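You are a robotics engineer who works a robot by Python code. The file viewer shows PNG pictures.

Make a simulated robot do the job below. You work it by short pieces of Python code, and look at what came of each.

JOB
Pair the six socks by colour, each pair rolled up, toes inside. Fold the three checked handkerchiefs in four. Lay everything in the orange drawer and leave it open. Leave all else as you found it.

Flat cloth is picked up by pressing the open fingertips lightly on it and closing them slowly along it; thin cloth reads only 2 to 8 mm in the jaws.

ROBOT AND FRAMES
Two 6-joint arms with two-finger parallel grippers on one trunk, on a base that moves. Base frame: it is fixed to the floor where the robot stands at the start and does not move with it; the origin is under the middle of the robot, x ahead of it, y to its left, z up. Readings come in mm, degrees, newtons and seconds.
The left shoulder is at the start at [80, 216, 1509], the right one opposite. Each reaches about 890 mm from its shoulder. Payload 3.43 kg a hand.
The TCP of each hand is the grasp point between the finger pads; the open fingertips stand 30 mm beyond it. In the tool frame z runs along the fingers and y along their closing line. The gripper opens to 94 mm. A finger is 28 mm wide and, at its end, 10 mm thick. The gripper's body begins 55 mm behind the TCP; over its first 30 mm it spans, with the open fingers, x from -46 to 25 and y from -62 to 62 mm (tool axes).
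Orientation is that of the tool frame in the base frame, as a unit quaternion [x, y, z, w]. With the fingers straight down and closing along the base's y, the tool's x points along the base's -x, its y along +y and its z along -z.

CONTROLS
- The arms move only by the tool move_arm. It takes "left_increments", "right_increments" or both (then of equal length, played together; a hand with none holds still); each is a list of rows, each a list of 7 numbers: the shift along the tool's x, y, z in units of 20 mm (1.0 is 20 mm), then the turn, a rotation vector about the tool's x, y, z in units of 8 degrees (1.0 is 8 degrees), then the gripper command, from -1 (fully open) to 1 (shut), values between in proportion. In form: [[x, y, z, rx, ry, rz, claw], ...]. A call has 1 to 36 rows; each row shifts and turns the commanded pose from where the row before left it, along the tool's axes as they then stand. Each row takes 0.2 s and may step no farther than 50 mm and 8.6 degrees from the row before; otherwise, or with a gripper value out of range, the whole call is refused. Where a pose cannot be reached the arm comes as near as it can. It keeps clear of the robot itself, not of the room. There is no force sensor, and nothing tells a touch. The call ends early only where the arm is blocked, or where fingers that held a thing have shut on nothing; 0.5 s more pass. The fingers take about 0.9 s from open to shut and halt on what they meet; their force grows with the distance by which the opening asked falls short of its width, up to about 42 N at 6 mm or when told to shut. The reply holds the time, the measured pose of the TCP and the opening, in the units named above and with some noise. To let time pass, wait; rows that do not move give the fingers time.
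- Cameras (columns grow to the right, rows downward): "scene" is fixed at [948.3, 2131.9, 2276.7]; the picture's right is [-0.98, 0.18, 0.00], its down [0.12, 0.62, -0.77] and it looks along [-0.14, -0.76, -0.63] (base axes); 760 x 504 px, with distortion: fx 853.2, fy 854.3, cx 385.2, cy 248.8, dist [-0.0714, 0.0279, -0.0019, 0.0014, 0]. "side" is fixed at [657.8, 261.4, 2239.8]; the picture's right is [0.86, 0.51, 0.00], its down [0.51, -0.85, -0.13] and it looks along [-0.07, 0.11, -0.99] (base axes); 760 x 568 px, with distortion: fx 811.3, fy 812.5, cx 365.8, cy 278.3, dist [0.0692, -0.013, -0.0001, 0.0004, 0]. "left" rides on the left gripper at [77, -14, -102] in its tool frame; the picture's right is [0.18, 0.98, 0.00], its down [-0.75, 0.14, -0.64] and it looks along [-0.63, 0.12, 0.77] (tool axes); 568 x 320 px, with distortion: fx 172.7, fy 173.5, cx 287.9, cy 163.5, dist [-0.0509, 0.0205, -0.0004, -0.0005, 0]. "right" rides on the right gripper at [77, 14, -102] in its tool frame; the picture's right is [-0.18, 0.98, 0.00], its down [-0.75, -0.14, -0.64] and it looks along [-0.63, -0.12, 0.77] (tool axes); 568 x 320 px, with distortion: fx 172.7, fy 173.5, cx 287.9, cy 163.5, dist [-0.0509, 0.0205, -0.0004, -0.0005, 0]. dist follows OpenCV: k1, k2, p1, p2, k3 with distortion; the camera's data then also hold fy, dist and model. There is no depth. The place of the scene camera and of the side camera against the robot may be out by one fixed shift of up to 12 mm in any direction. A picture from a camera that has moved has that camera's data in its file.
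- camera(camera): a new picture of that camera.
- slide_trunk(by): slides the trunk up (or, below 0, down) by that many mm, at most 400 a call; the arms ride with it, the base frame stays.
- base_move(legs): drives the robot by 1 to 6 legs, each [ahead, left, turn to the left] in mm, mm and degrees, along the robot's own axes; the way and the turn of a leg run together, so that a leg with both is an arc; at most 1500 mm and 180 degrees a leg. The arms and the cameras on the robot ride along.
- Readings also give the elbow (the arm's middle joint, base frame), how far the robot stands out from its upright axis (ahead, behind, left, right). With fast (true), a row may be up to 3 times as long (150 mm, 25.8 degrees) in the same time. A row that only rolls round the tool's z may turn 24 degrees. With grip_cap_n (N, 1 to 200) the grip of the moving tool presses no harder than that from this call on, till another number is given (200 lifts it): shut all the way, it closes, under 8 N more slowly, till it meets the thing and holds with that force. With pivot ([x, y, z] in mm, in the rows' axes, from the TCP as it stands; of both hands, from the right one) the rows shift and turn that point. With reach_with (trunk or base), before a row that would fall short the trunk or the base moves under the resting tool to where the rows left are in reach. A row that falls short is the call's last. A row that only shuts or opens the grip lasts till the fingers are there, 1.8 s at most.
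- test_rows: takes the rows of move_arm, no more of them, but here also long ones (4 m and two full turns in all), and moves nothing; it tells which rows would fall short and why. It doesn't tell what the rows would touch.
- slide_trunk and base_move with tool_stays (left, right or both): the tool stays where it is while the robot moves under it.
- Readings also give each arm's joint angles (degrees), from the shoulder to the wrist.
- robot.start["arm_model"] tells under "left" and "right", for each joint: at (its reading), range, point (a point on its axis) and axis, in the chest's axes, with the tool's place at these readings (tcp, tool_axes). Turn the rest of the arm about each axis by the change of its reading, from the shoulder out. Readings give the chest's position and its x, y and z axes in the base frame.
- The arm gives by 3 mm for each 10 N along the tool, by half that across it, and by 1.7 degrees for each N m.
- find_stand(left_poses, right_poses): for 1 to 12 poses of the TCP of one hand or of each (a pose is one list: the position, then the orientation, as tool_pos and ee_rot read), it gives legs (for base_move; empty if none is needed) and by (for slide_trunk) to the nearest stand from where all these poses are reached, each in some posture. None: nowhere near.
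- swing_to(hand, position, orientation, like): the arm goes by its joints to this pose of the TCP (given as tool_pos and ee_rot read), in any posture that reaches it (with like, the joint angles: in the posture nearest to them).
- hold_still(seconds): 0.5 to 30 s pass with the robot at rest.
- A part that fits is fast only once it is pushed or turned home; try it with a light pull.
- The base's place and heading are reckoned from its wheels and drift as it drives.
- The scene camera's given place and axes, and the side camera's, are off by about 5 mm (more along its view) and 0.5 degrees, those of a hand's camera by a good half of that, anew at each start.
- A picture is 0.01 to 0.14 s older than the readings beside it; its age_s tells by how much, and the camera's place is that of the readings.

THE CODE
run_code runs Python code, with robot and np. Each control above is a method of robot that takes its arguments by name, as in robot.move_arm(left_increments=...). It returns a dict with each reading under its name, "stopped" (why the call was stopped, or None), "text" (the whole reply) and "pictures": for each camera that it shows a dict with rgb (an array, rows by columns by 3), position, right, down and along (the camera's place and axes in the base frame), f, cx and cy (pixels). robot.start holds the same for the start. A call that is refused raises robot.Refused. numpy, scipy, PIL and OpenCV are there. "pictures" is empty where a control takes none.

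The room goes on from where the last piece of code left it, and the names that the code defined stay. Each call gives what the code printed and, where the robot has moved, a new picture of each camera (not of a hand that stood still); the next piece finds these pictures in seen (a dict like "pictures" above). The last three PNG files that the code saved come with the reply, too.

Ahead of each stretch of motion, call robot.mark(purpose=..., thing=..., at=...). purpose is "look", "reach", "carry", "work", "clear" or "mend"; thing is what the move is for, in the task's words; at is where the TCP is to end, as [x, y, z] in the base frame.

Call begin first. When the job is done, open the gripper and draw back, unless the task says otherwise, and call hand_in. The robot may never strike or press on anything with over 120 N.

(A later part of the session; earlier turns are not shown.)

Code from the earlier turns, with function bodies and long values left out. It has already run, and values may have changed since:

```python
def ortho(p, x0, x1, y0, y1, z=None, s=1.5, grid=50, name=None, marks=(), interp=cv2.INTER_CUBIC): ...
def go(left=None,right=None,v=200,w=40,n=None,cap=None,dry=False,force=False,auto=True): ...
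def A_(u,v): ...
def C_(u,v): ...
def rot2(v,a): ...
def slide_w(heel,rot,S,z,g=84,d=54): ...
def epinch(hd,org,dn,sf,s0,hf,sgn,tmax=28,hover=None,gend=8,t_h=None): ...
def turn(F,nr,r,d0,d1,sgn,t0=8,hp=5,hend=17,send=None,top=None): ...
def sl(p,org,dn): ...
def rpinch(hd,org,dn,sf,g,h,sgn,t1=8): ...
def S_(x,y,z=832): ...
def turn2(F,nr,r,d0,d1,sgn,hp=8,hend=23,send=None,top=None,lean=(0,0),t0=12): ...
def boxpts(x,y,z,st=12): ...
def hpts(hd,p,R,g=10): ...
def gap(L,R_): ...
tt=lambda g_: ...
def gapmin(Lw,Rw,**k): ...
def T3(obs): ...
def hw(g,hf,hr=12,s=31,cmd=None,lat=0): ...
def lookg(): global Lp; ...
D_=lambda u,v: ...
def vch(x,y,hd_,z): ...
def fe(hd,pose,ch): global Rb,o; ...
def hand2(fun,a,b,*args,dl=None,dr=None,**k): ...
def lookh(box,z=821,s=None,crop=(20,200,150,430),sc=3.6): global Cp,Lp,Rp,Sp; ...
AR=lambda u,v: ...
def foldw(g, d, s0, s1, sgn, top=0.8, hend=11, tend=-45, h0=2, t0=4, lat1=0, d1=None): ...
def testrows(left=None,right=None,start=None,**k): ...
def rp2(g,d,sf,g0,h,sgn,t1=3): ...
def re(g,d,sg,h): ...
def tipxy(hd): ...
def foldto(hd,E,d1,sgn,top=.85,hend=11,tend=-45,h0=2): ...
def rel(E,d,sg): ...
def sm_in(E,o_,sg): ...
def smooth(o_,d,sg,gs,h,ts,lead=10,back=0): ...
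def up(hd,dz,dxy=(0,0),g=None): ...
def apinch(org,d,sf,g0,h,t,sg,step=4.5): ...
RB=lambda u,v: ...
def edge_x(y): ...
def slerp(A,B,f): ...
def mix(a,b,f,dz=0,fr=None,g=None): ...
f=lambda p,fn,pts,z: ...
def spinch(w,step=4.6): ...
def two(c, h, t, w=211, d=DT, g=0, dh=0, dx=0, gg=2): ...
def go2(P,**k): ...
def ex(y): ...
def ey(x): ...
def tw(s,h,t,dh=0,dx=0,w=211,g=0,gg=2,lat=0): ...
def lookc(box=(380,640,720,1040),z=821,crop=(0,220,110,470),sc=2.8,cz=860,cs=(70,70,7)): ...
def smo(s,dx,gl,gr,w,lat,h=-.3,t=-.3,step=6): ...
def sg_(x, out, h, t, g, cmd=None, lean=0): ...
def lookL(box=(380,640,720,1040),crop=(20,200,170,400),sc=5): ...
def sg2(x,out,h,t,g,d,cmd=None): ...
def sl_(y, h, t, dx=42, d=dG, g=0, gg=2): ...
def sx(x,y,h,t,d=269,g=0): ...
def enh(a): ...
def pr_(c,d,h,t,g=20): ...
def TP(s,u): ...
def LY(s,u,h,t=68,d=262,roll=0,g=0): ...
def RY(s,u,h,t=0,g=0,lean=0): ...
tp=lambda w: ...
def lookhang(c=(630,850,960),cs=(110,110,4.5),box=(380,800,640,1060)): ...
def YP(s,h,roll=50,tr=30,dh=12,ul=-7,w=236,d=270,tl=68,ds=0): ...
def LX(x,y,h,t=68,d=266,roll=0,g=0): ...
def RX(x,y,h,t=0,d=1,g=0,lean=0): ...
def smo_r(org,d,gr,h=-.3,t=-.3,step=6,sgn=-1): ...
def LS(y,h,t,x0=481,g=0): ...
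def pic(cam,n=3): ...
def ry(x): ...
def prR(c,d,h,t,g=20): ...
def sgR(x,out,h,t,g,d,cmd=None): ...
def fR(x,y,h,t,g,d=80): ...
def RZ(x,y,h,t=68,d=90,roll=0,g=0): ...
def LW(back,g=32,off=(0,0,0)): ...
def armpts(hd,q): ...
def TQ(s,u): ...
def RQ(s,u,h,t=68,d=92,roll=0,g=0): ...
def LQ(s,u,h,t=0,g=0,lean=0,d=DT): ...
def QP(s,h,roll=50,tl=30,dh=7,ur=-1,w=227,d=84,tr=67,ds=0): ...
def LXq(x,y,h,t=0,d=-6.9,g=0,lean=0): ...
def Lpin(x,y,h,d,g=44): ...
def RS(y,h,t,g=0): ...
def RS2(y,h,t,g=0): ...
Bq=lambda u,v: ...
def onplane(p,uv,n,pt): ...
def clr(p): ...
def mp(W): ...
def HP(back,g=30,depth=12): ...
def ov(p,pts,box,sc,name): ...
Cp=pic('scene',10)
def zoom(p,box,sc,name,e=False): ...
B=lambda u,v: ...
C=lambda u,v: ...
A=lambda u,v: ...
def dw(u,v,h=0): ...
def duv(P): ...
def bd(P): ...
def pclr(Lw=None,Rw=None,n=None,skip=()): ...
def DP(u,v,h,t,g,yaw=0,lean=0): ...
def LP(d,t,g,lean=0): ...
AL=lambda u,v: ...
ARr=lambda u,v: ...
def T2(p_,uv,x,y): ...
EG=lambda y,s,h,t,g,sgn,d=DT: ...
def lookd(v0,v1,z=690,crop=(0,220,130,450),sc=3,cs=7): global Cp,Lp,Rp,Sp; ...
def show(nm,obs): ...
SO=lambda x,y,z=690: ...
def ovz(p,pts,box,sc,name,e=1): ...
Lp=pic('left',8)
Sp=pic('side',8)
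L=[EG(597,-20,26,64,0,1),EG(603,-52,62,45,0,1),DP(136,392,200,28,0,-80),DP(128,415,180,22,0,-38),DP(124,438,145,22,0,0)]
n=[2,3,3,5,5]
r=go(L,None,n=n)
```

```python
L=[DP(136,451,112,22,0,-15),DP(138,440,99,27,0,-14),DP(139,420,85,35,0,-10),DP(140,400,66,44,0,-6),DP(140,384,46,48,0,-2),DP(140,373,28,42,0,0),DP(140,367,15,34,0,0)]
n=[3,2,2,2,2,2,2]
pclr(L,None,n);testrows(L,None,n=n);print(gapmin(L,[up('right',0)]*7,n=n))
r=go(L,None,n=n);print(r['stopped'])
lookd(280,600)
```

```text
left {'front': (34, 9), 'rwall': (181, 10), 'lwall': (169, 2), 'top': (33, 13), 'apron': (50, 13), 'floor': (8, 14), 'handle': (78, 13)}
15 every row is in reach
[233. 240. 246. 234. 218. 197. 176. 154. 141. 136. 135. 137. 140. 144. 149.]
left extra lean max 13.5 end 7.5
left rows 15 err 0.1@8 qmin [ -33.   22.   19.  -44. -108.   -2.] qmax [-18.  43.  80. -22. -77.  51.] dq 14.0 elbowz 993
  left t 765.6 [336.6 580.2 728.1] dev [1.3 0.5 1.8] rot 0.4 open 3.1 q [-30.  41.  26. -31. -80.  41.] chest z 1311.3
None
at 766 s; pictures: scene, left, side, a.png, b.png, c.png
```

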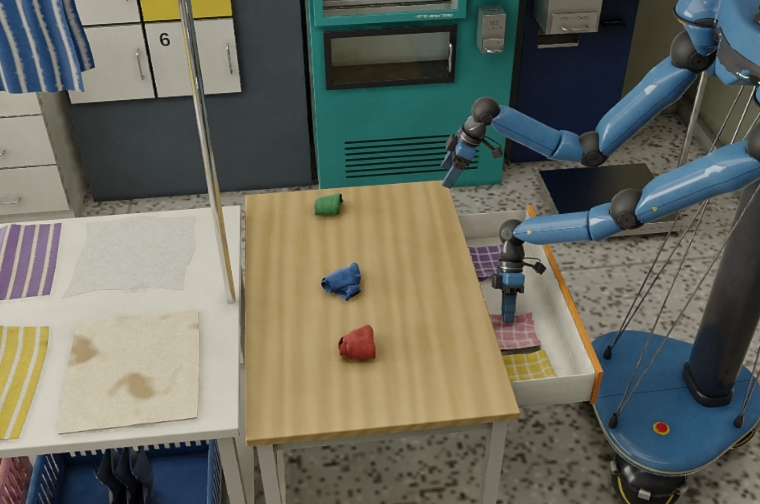

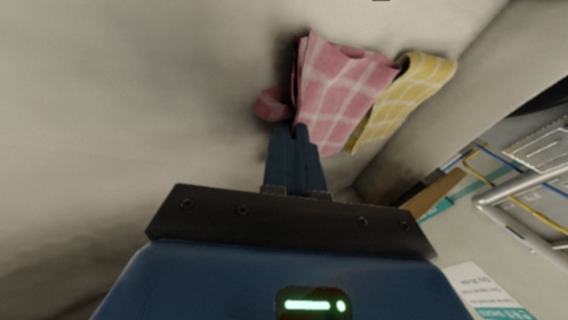

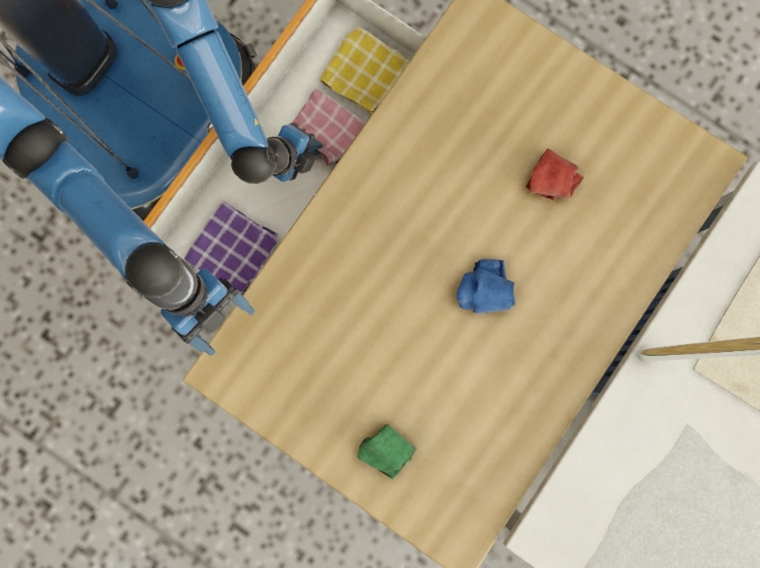

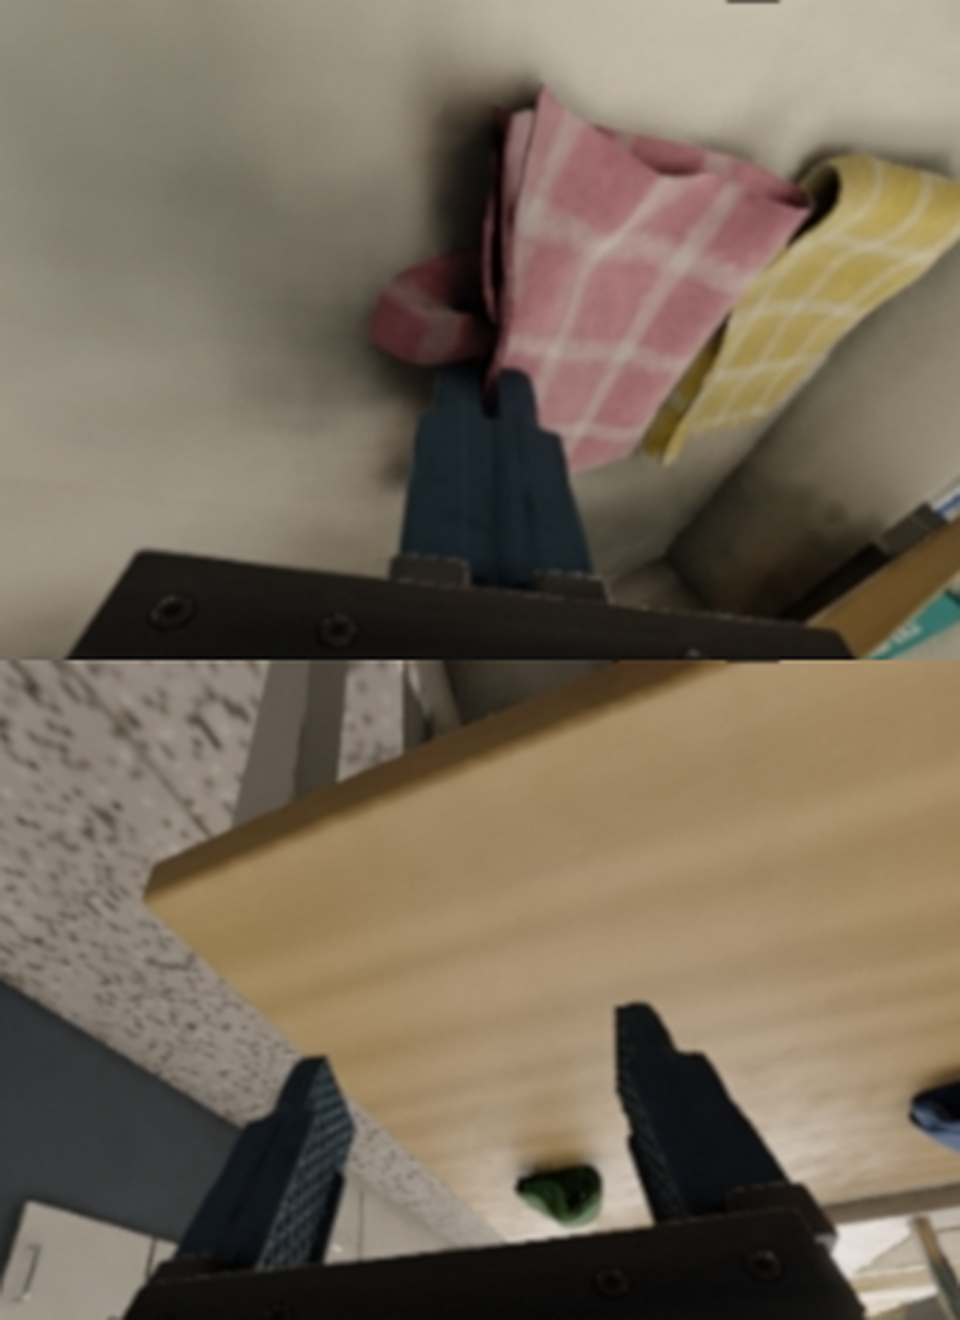

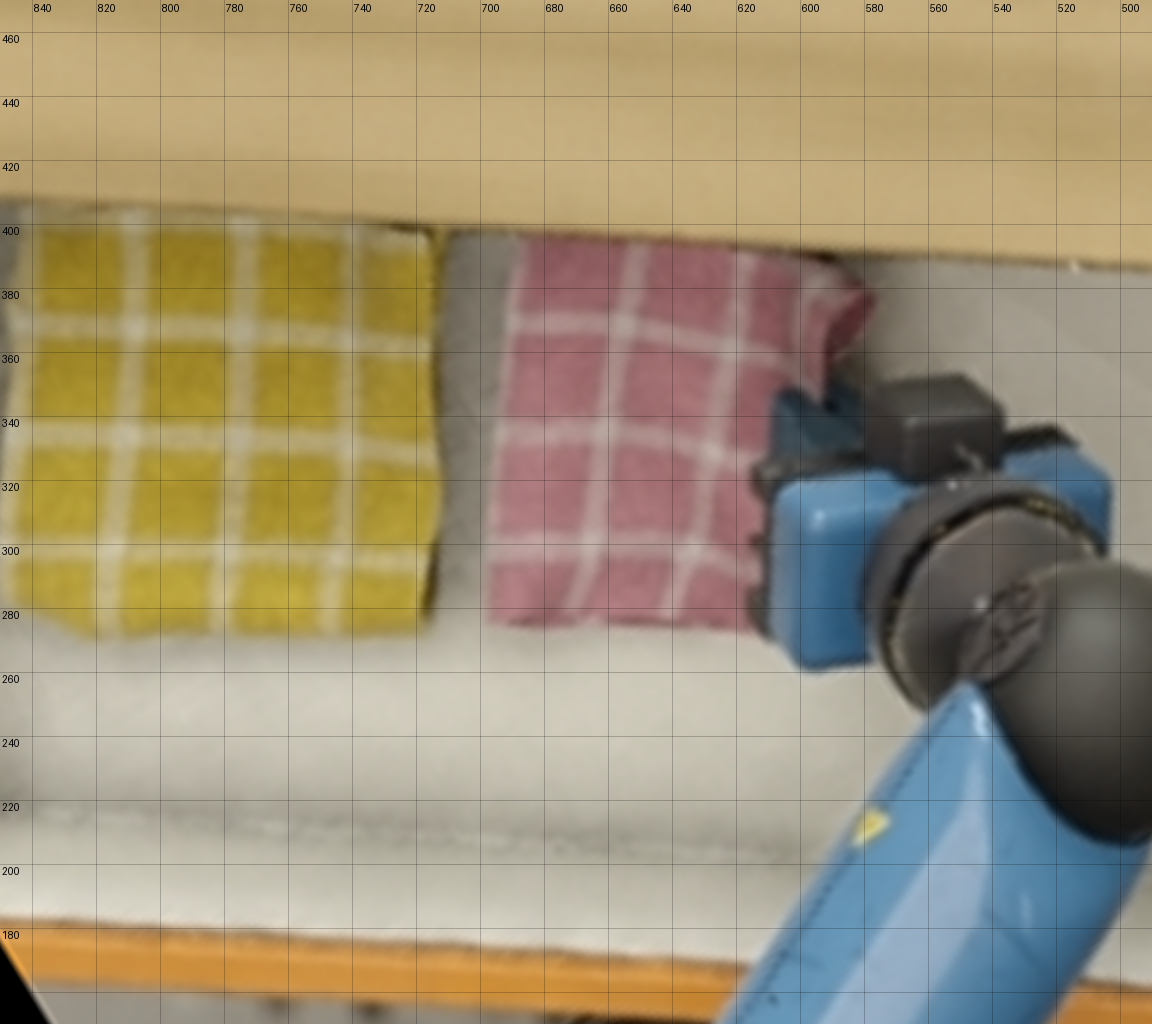

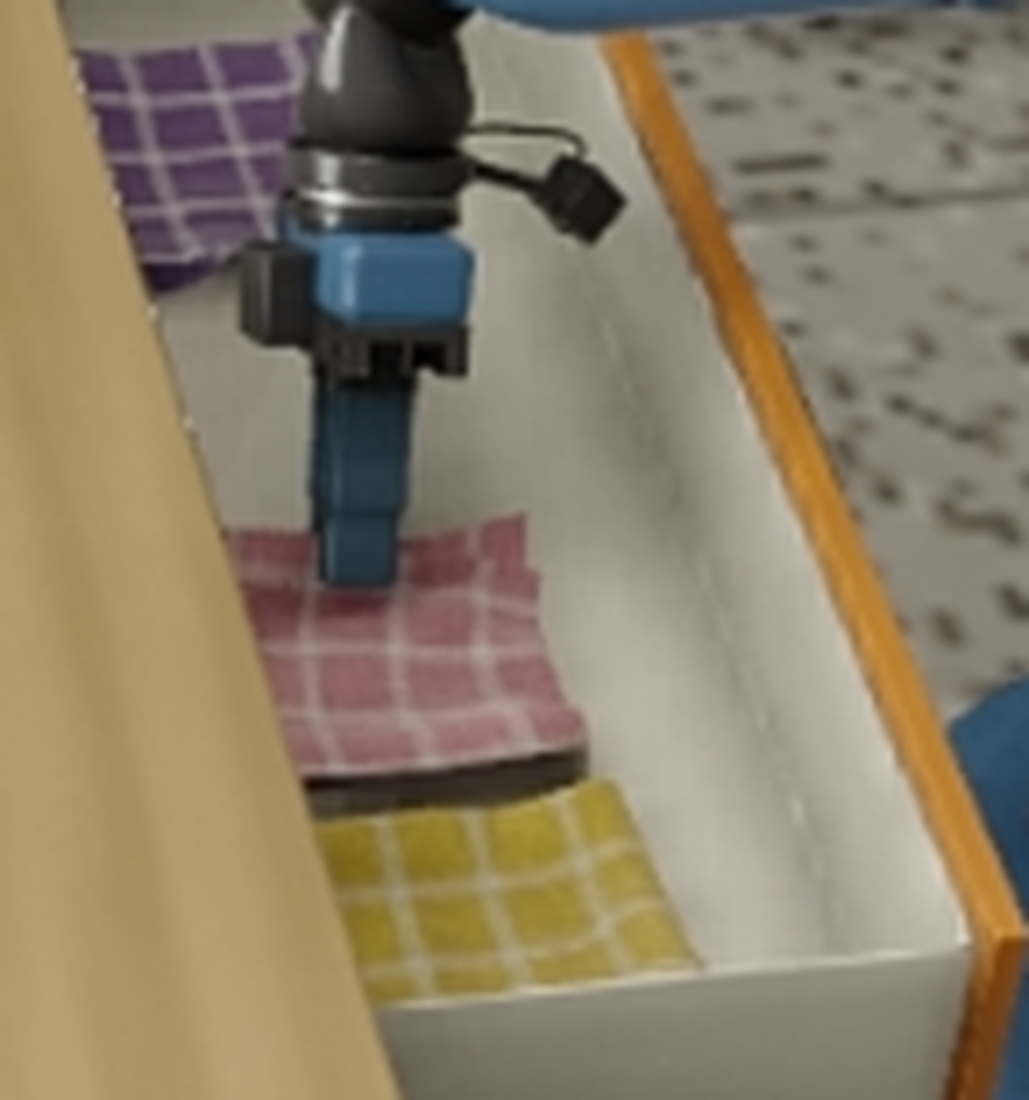

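```python
Lp=pic('left',14);Sp=pic('side',10)
ovz(Lp,[dw(u,v,0) for u in(60,80,100,120,140) for v in(320,340,360,380)],(15,150,235,355),9,'a.png',.6)
zoom(Lp,(60,135,240,315),14,'b.png',.55)
print(duv(Lp['position']))
```

```text
[[ 54.5 286.9 108. ]]
at 766 s; pictures: a.png, b.png
```

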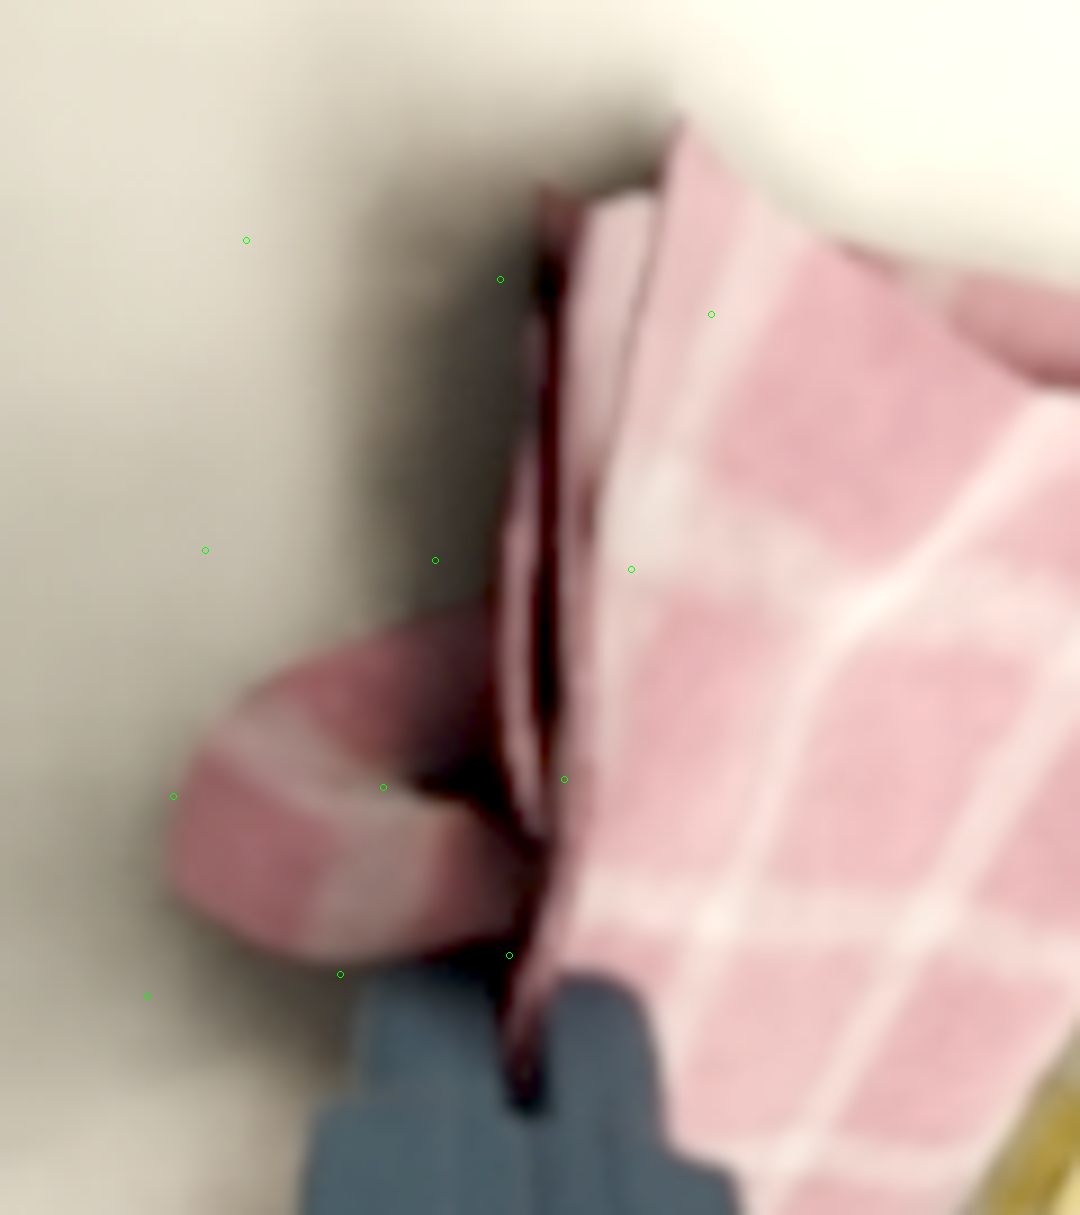

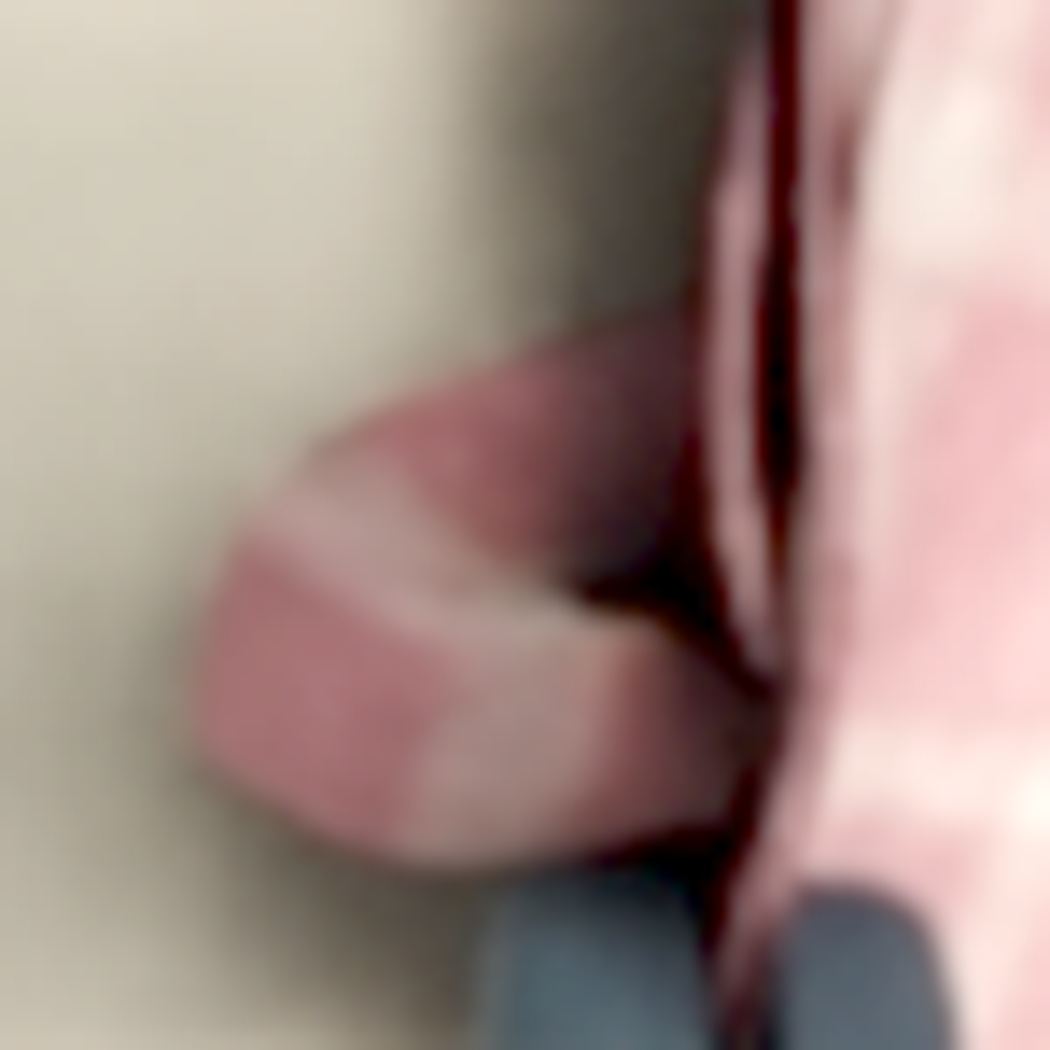

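```python
L=[DP(149,360,17,32,0,0,8),DP(157,353,15,28,0,0,8)]
pclr(L,None,[2,2]);go(L,None,n=[2,2],dry=True)
r=go(L,None,n=[2,2]);print(r['stopped'])
Lp=pic('left',10);Sp=pic('side',6)
ovz(Lp,[dw(u,v,0) for u in(60,80,100,120,140) for v in(300,320,340,360)],(15,170,235,420),6,'a.png',.6)
ortho(Sp,240,420,520,740,z=692,s=5,grid=20,name='b.png')
```

```text
left {'front': (28, 0), 'rwall': (220, 1), 'lwall': (258, 0), 'top': (28, 3), 'apron': (45, 3), 'floor': (8, 3), 'handle': (67, 0)}
left rows 4 err 0.3@2 qmin [-31.  42.  17. -33. -78.  38.] qmax [-30.  46.  23. -30. -73.  40.] dq 5.0 elbowz 1066
left rows 4 err 0.3@2 qmin [-31.  42.  17. -33. -78.  38.] qmax [-30.  46.  23. -30. -73.  40.] dq 5.0 elbowz 1066
  left t 766.7 [352.2 567.  729.7] dev [1.6 0.3 2.5] rot 0.7 open 3.1 q [-30.  44.  20. -30. -74.  39.] chest z 1311.3
None
at 767 s; pictures: scene, left, side, a.png, b.png
```

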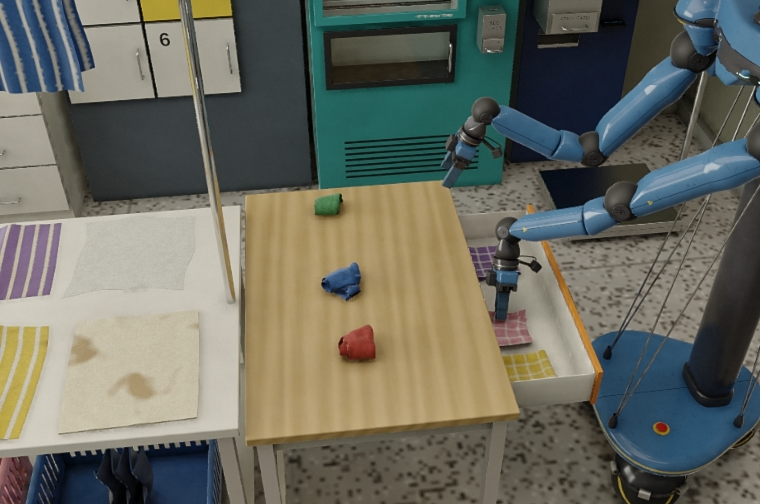

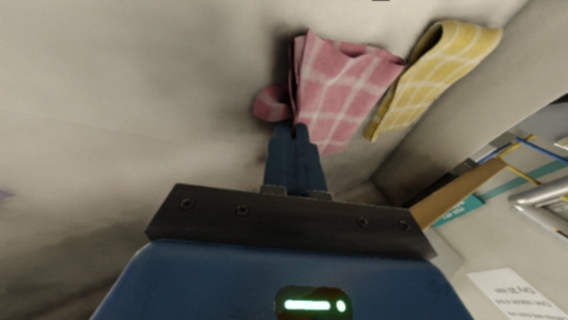

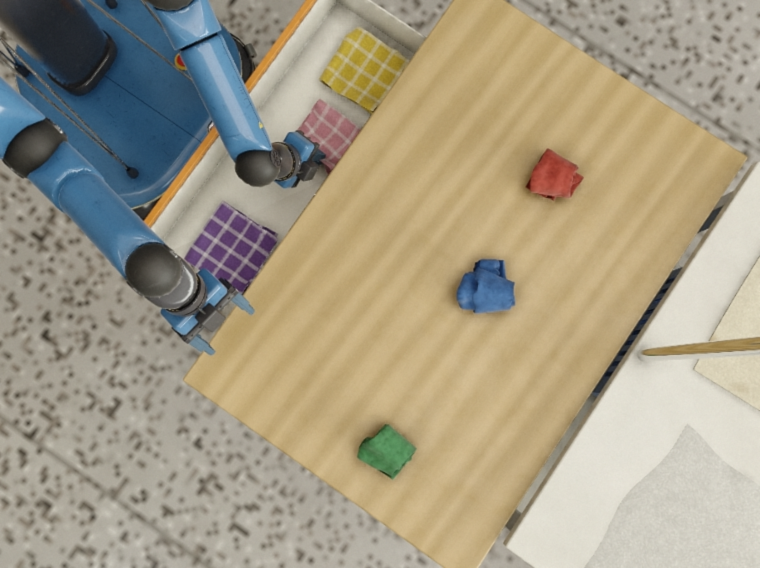

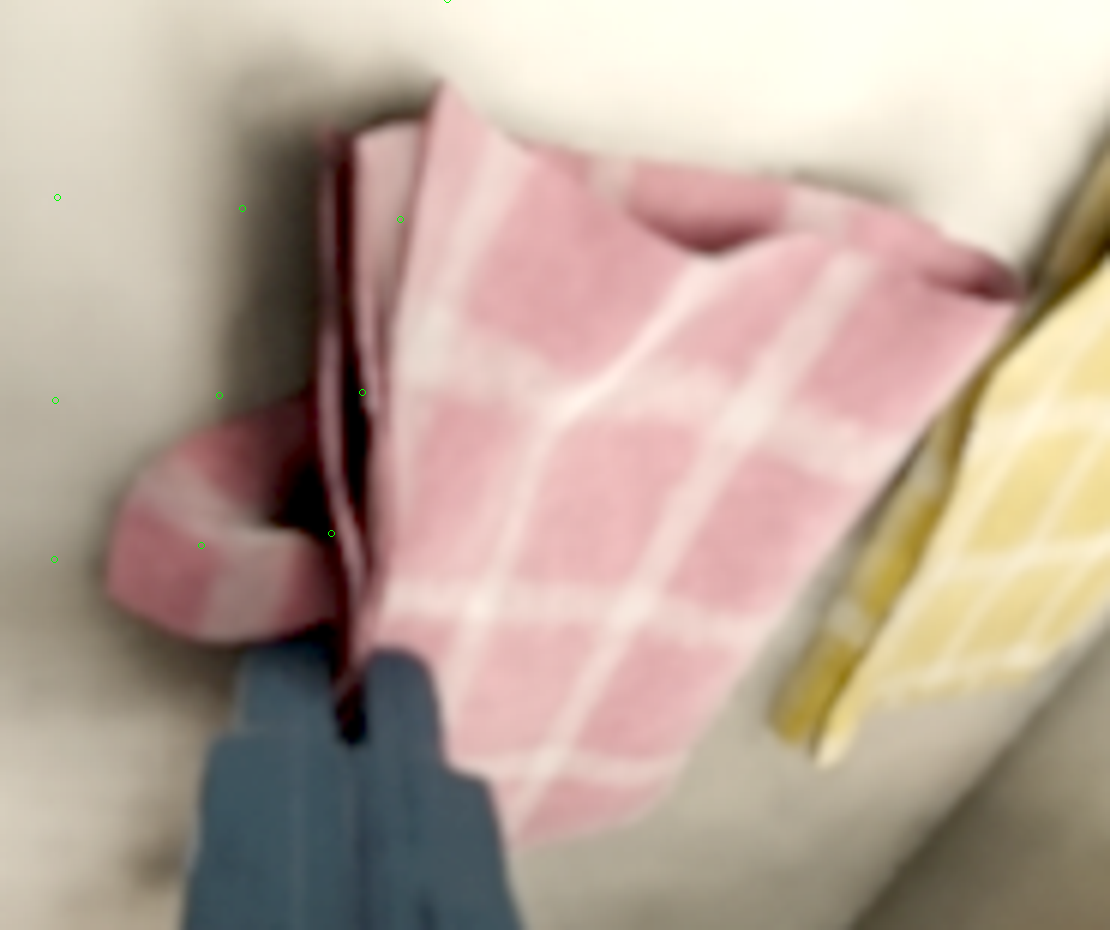

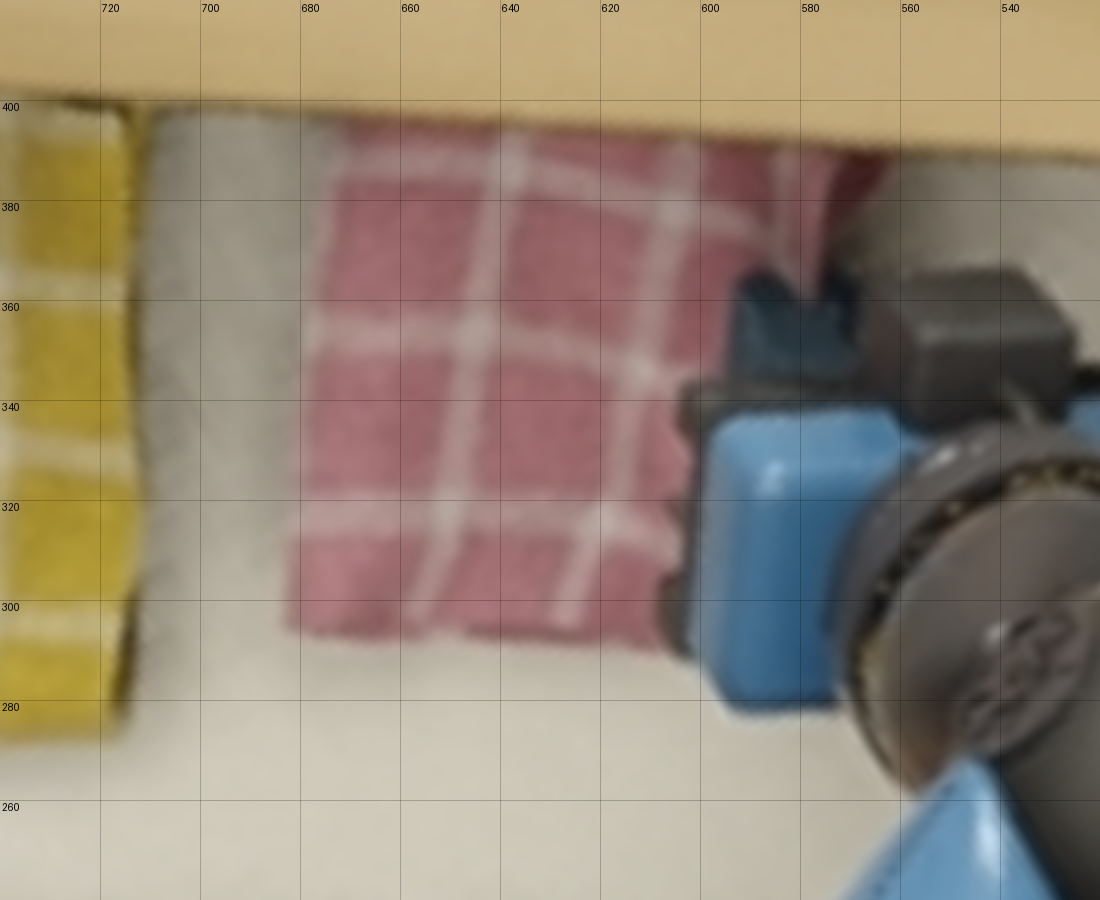

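```python
L=[DP(157,351,18,23,32,0,8),DP(157,346,27,16,44,0,8),DP(155,340,62,9,46,0,9),DP(150,345,150,2,50,0,12)]
n=[2,2,2,3]
pclr(L,None,n);testrows(L,None,n=n)
robot.mark(purpose='clear',thing='pink checked handkerchief',at=L[-1][0].round().tolist())
r=go(left=[up('left',0,g=13)],n=[1],auto=False)
r=go(L,None,n=n);print(r['stopped'])
lookd(200,650,crop=(0,160,200,460),sc=4)
```

```text
left {'front': (39, 0), 'rwall': (230, 0), 'lwall': (250, 4), 'top': (28, 2), 'apron': (45, 2), 'floor': (5, 1), 'handle': (80, 0)}
9 every row is in reach
left rows 1 err 0.0@0 qmin [-30.  44.  20. -30. -74.  38.] qmax [-30.  44.  20. -30. -74.  38.] dq 0 elbowz 1077
  left t 767.5 [352.7 566.6 729.4] dev [ 2.1 -0.1  2.2] rot 0.5 open 13.0 q [-30.  44.  22. -29. -74.  38.] chest z 1311.2
left rows 9 err 0.3@0 qmin [-29.  23.  31. -27. -99.  19.] qmax [-21.  39.  87.  -6. -77.  34.] dq 9.0 elbowz 993
  left t 769.7 [342.9 572.9 867.2] dev [1.1 0.8 1.9] rot 0.6 open 48.8 q [-21.  23.  87.  -6. -99.  20.] chest z 1311.2
None
at 770 s; pictures: scene, left, side, a.png, b.png, c.png
```

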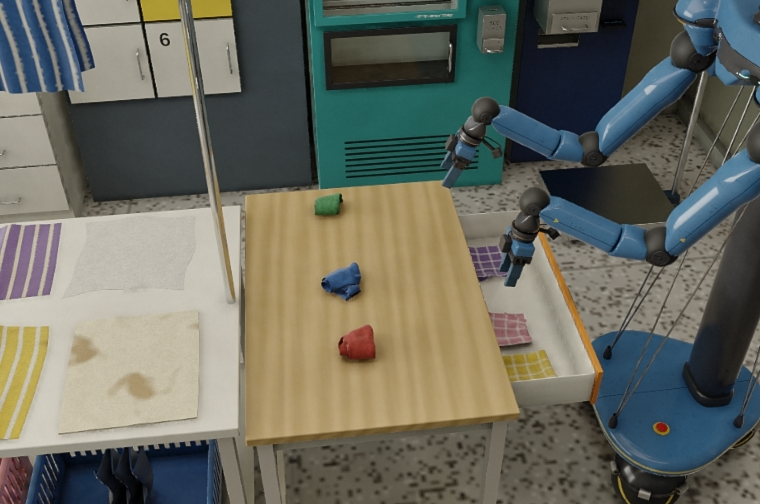

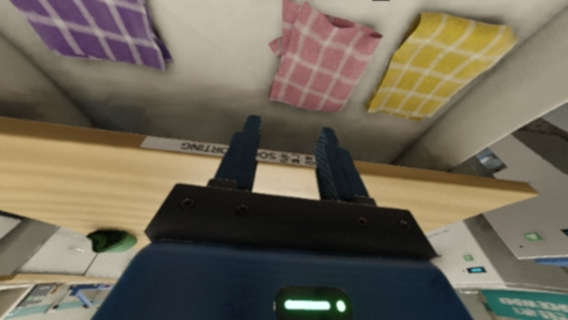

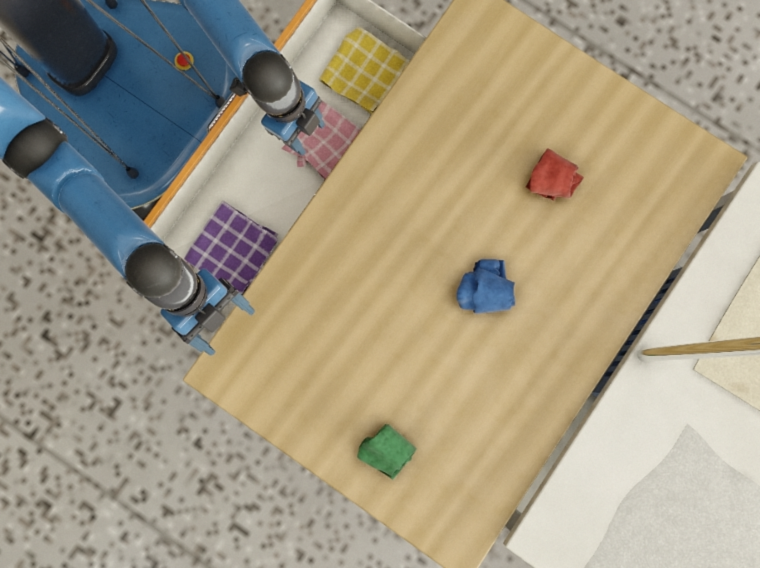

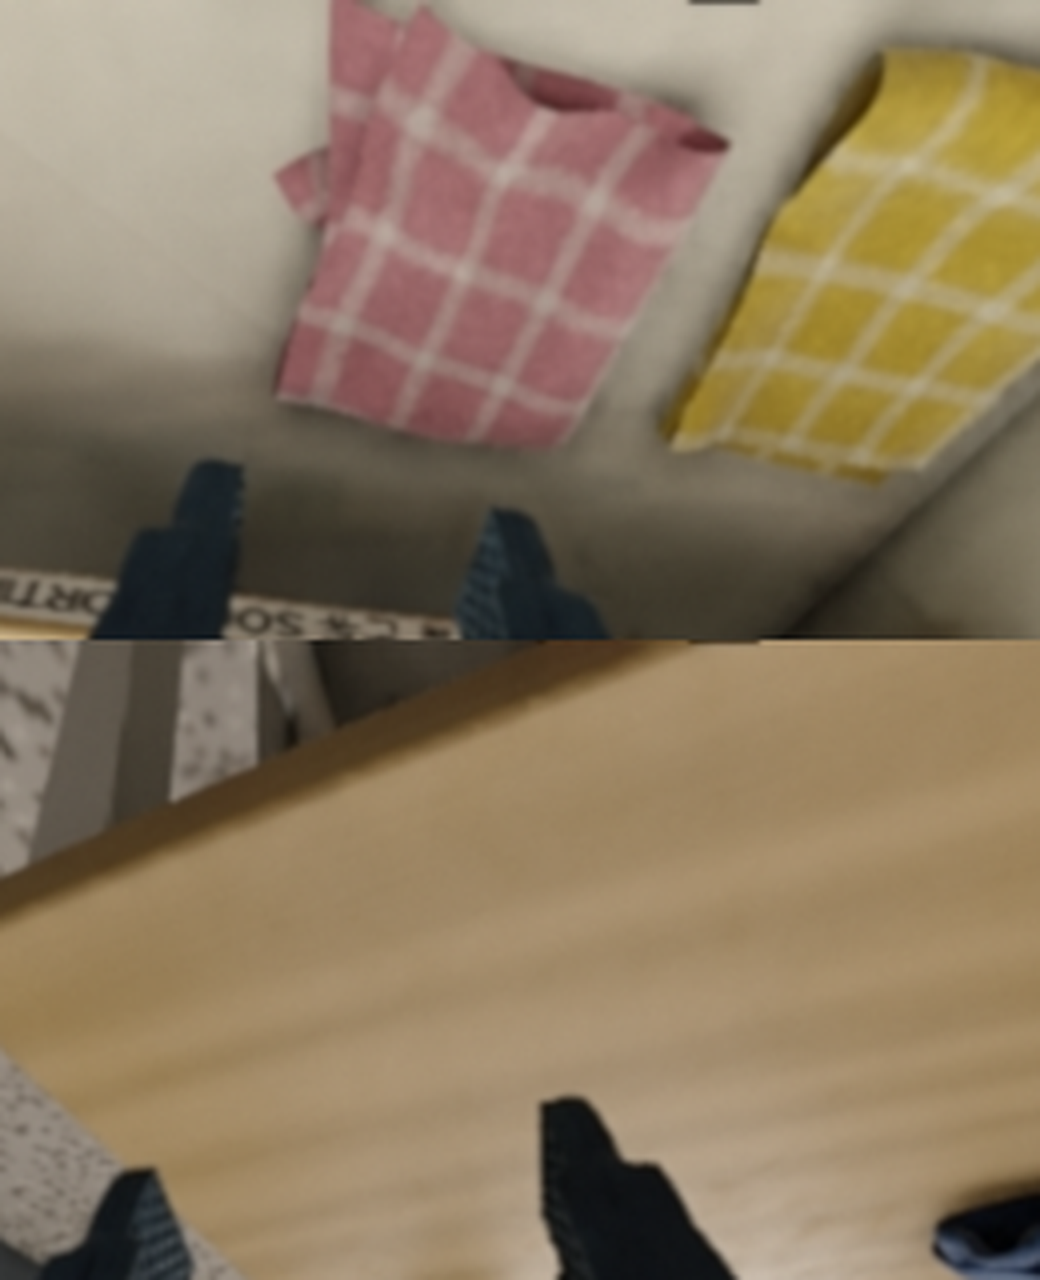

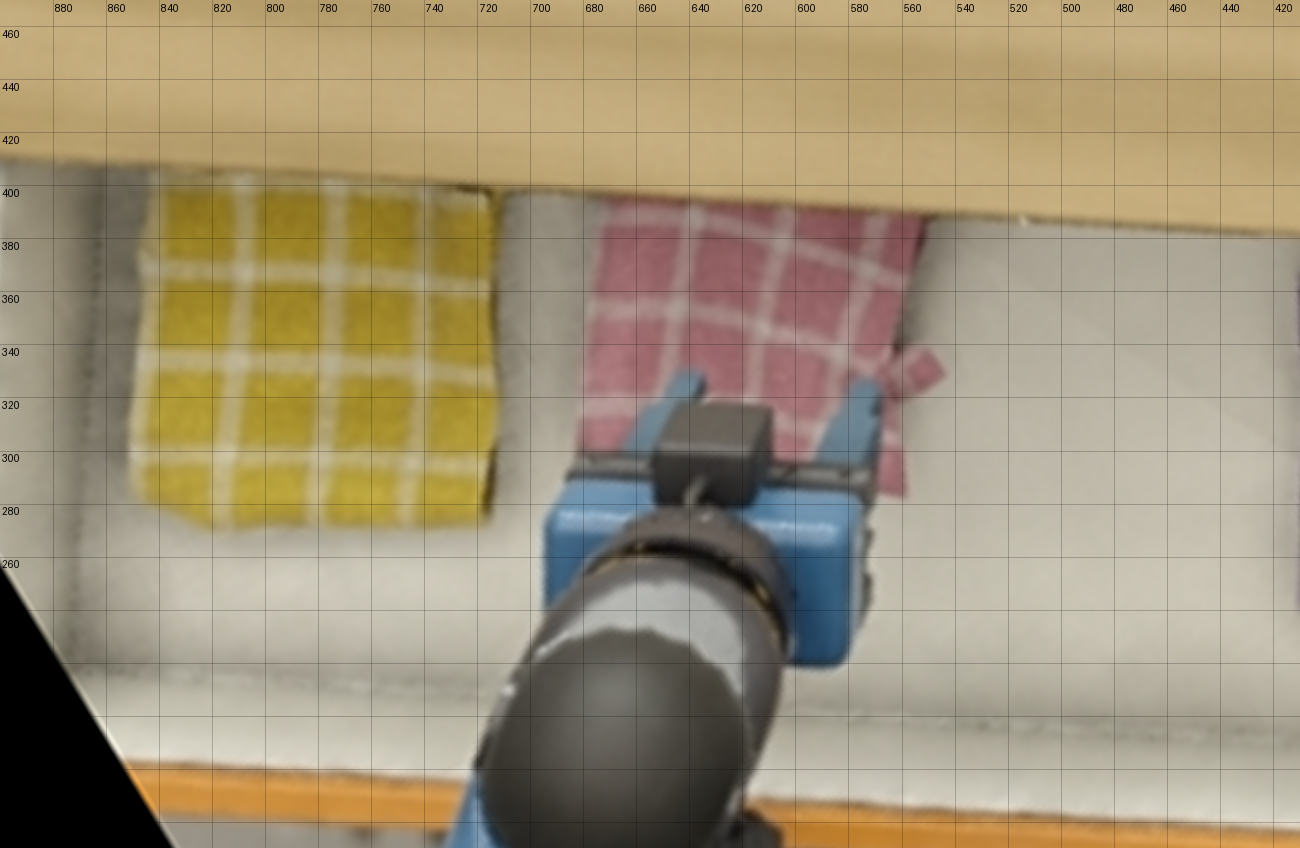

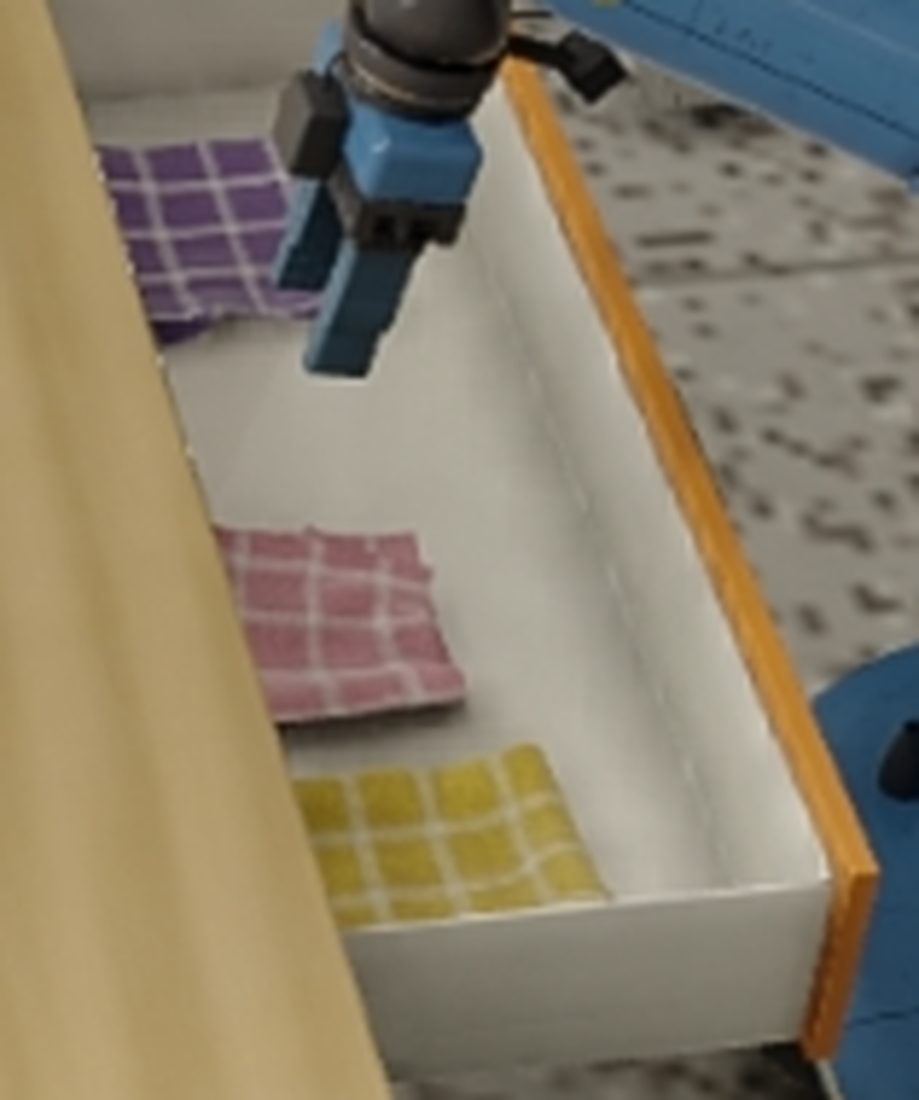

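```python
Lp=pic('left',14);Sp=pic('side',12)
ovz(Lp,[dw(u,v,0) for u in(80,100,120,140,160) for v in(300,320,340)],(0,125,255,395),8,'a.png',.8)
ortho(Sp,265,400,520,640,z=689,s=8,grid=10,name='b.png')
ortho(Sp,690,840,440,590,z=840,s=6,grid=10,name='c.png')
```

```text
at 770 s; pictures: a.png, b.png, c.png
```

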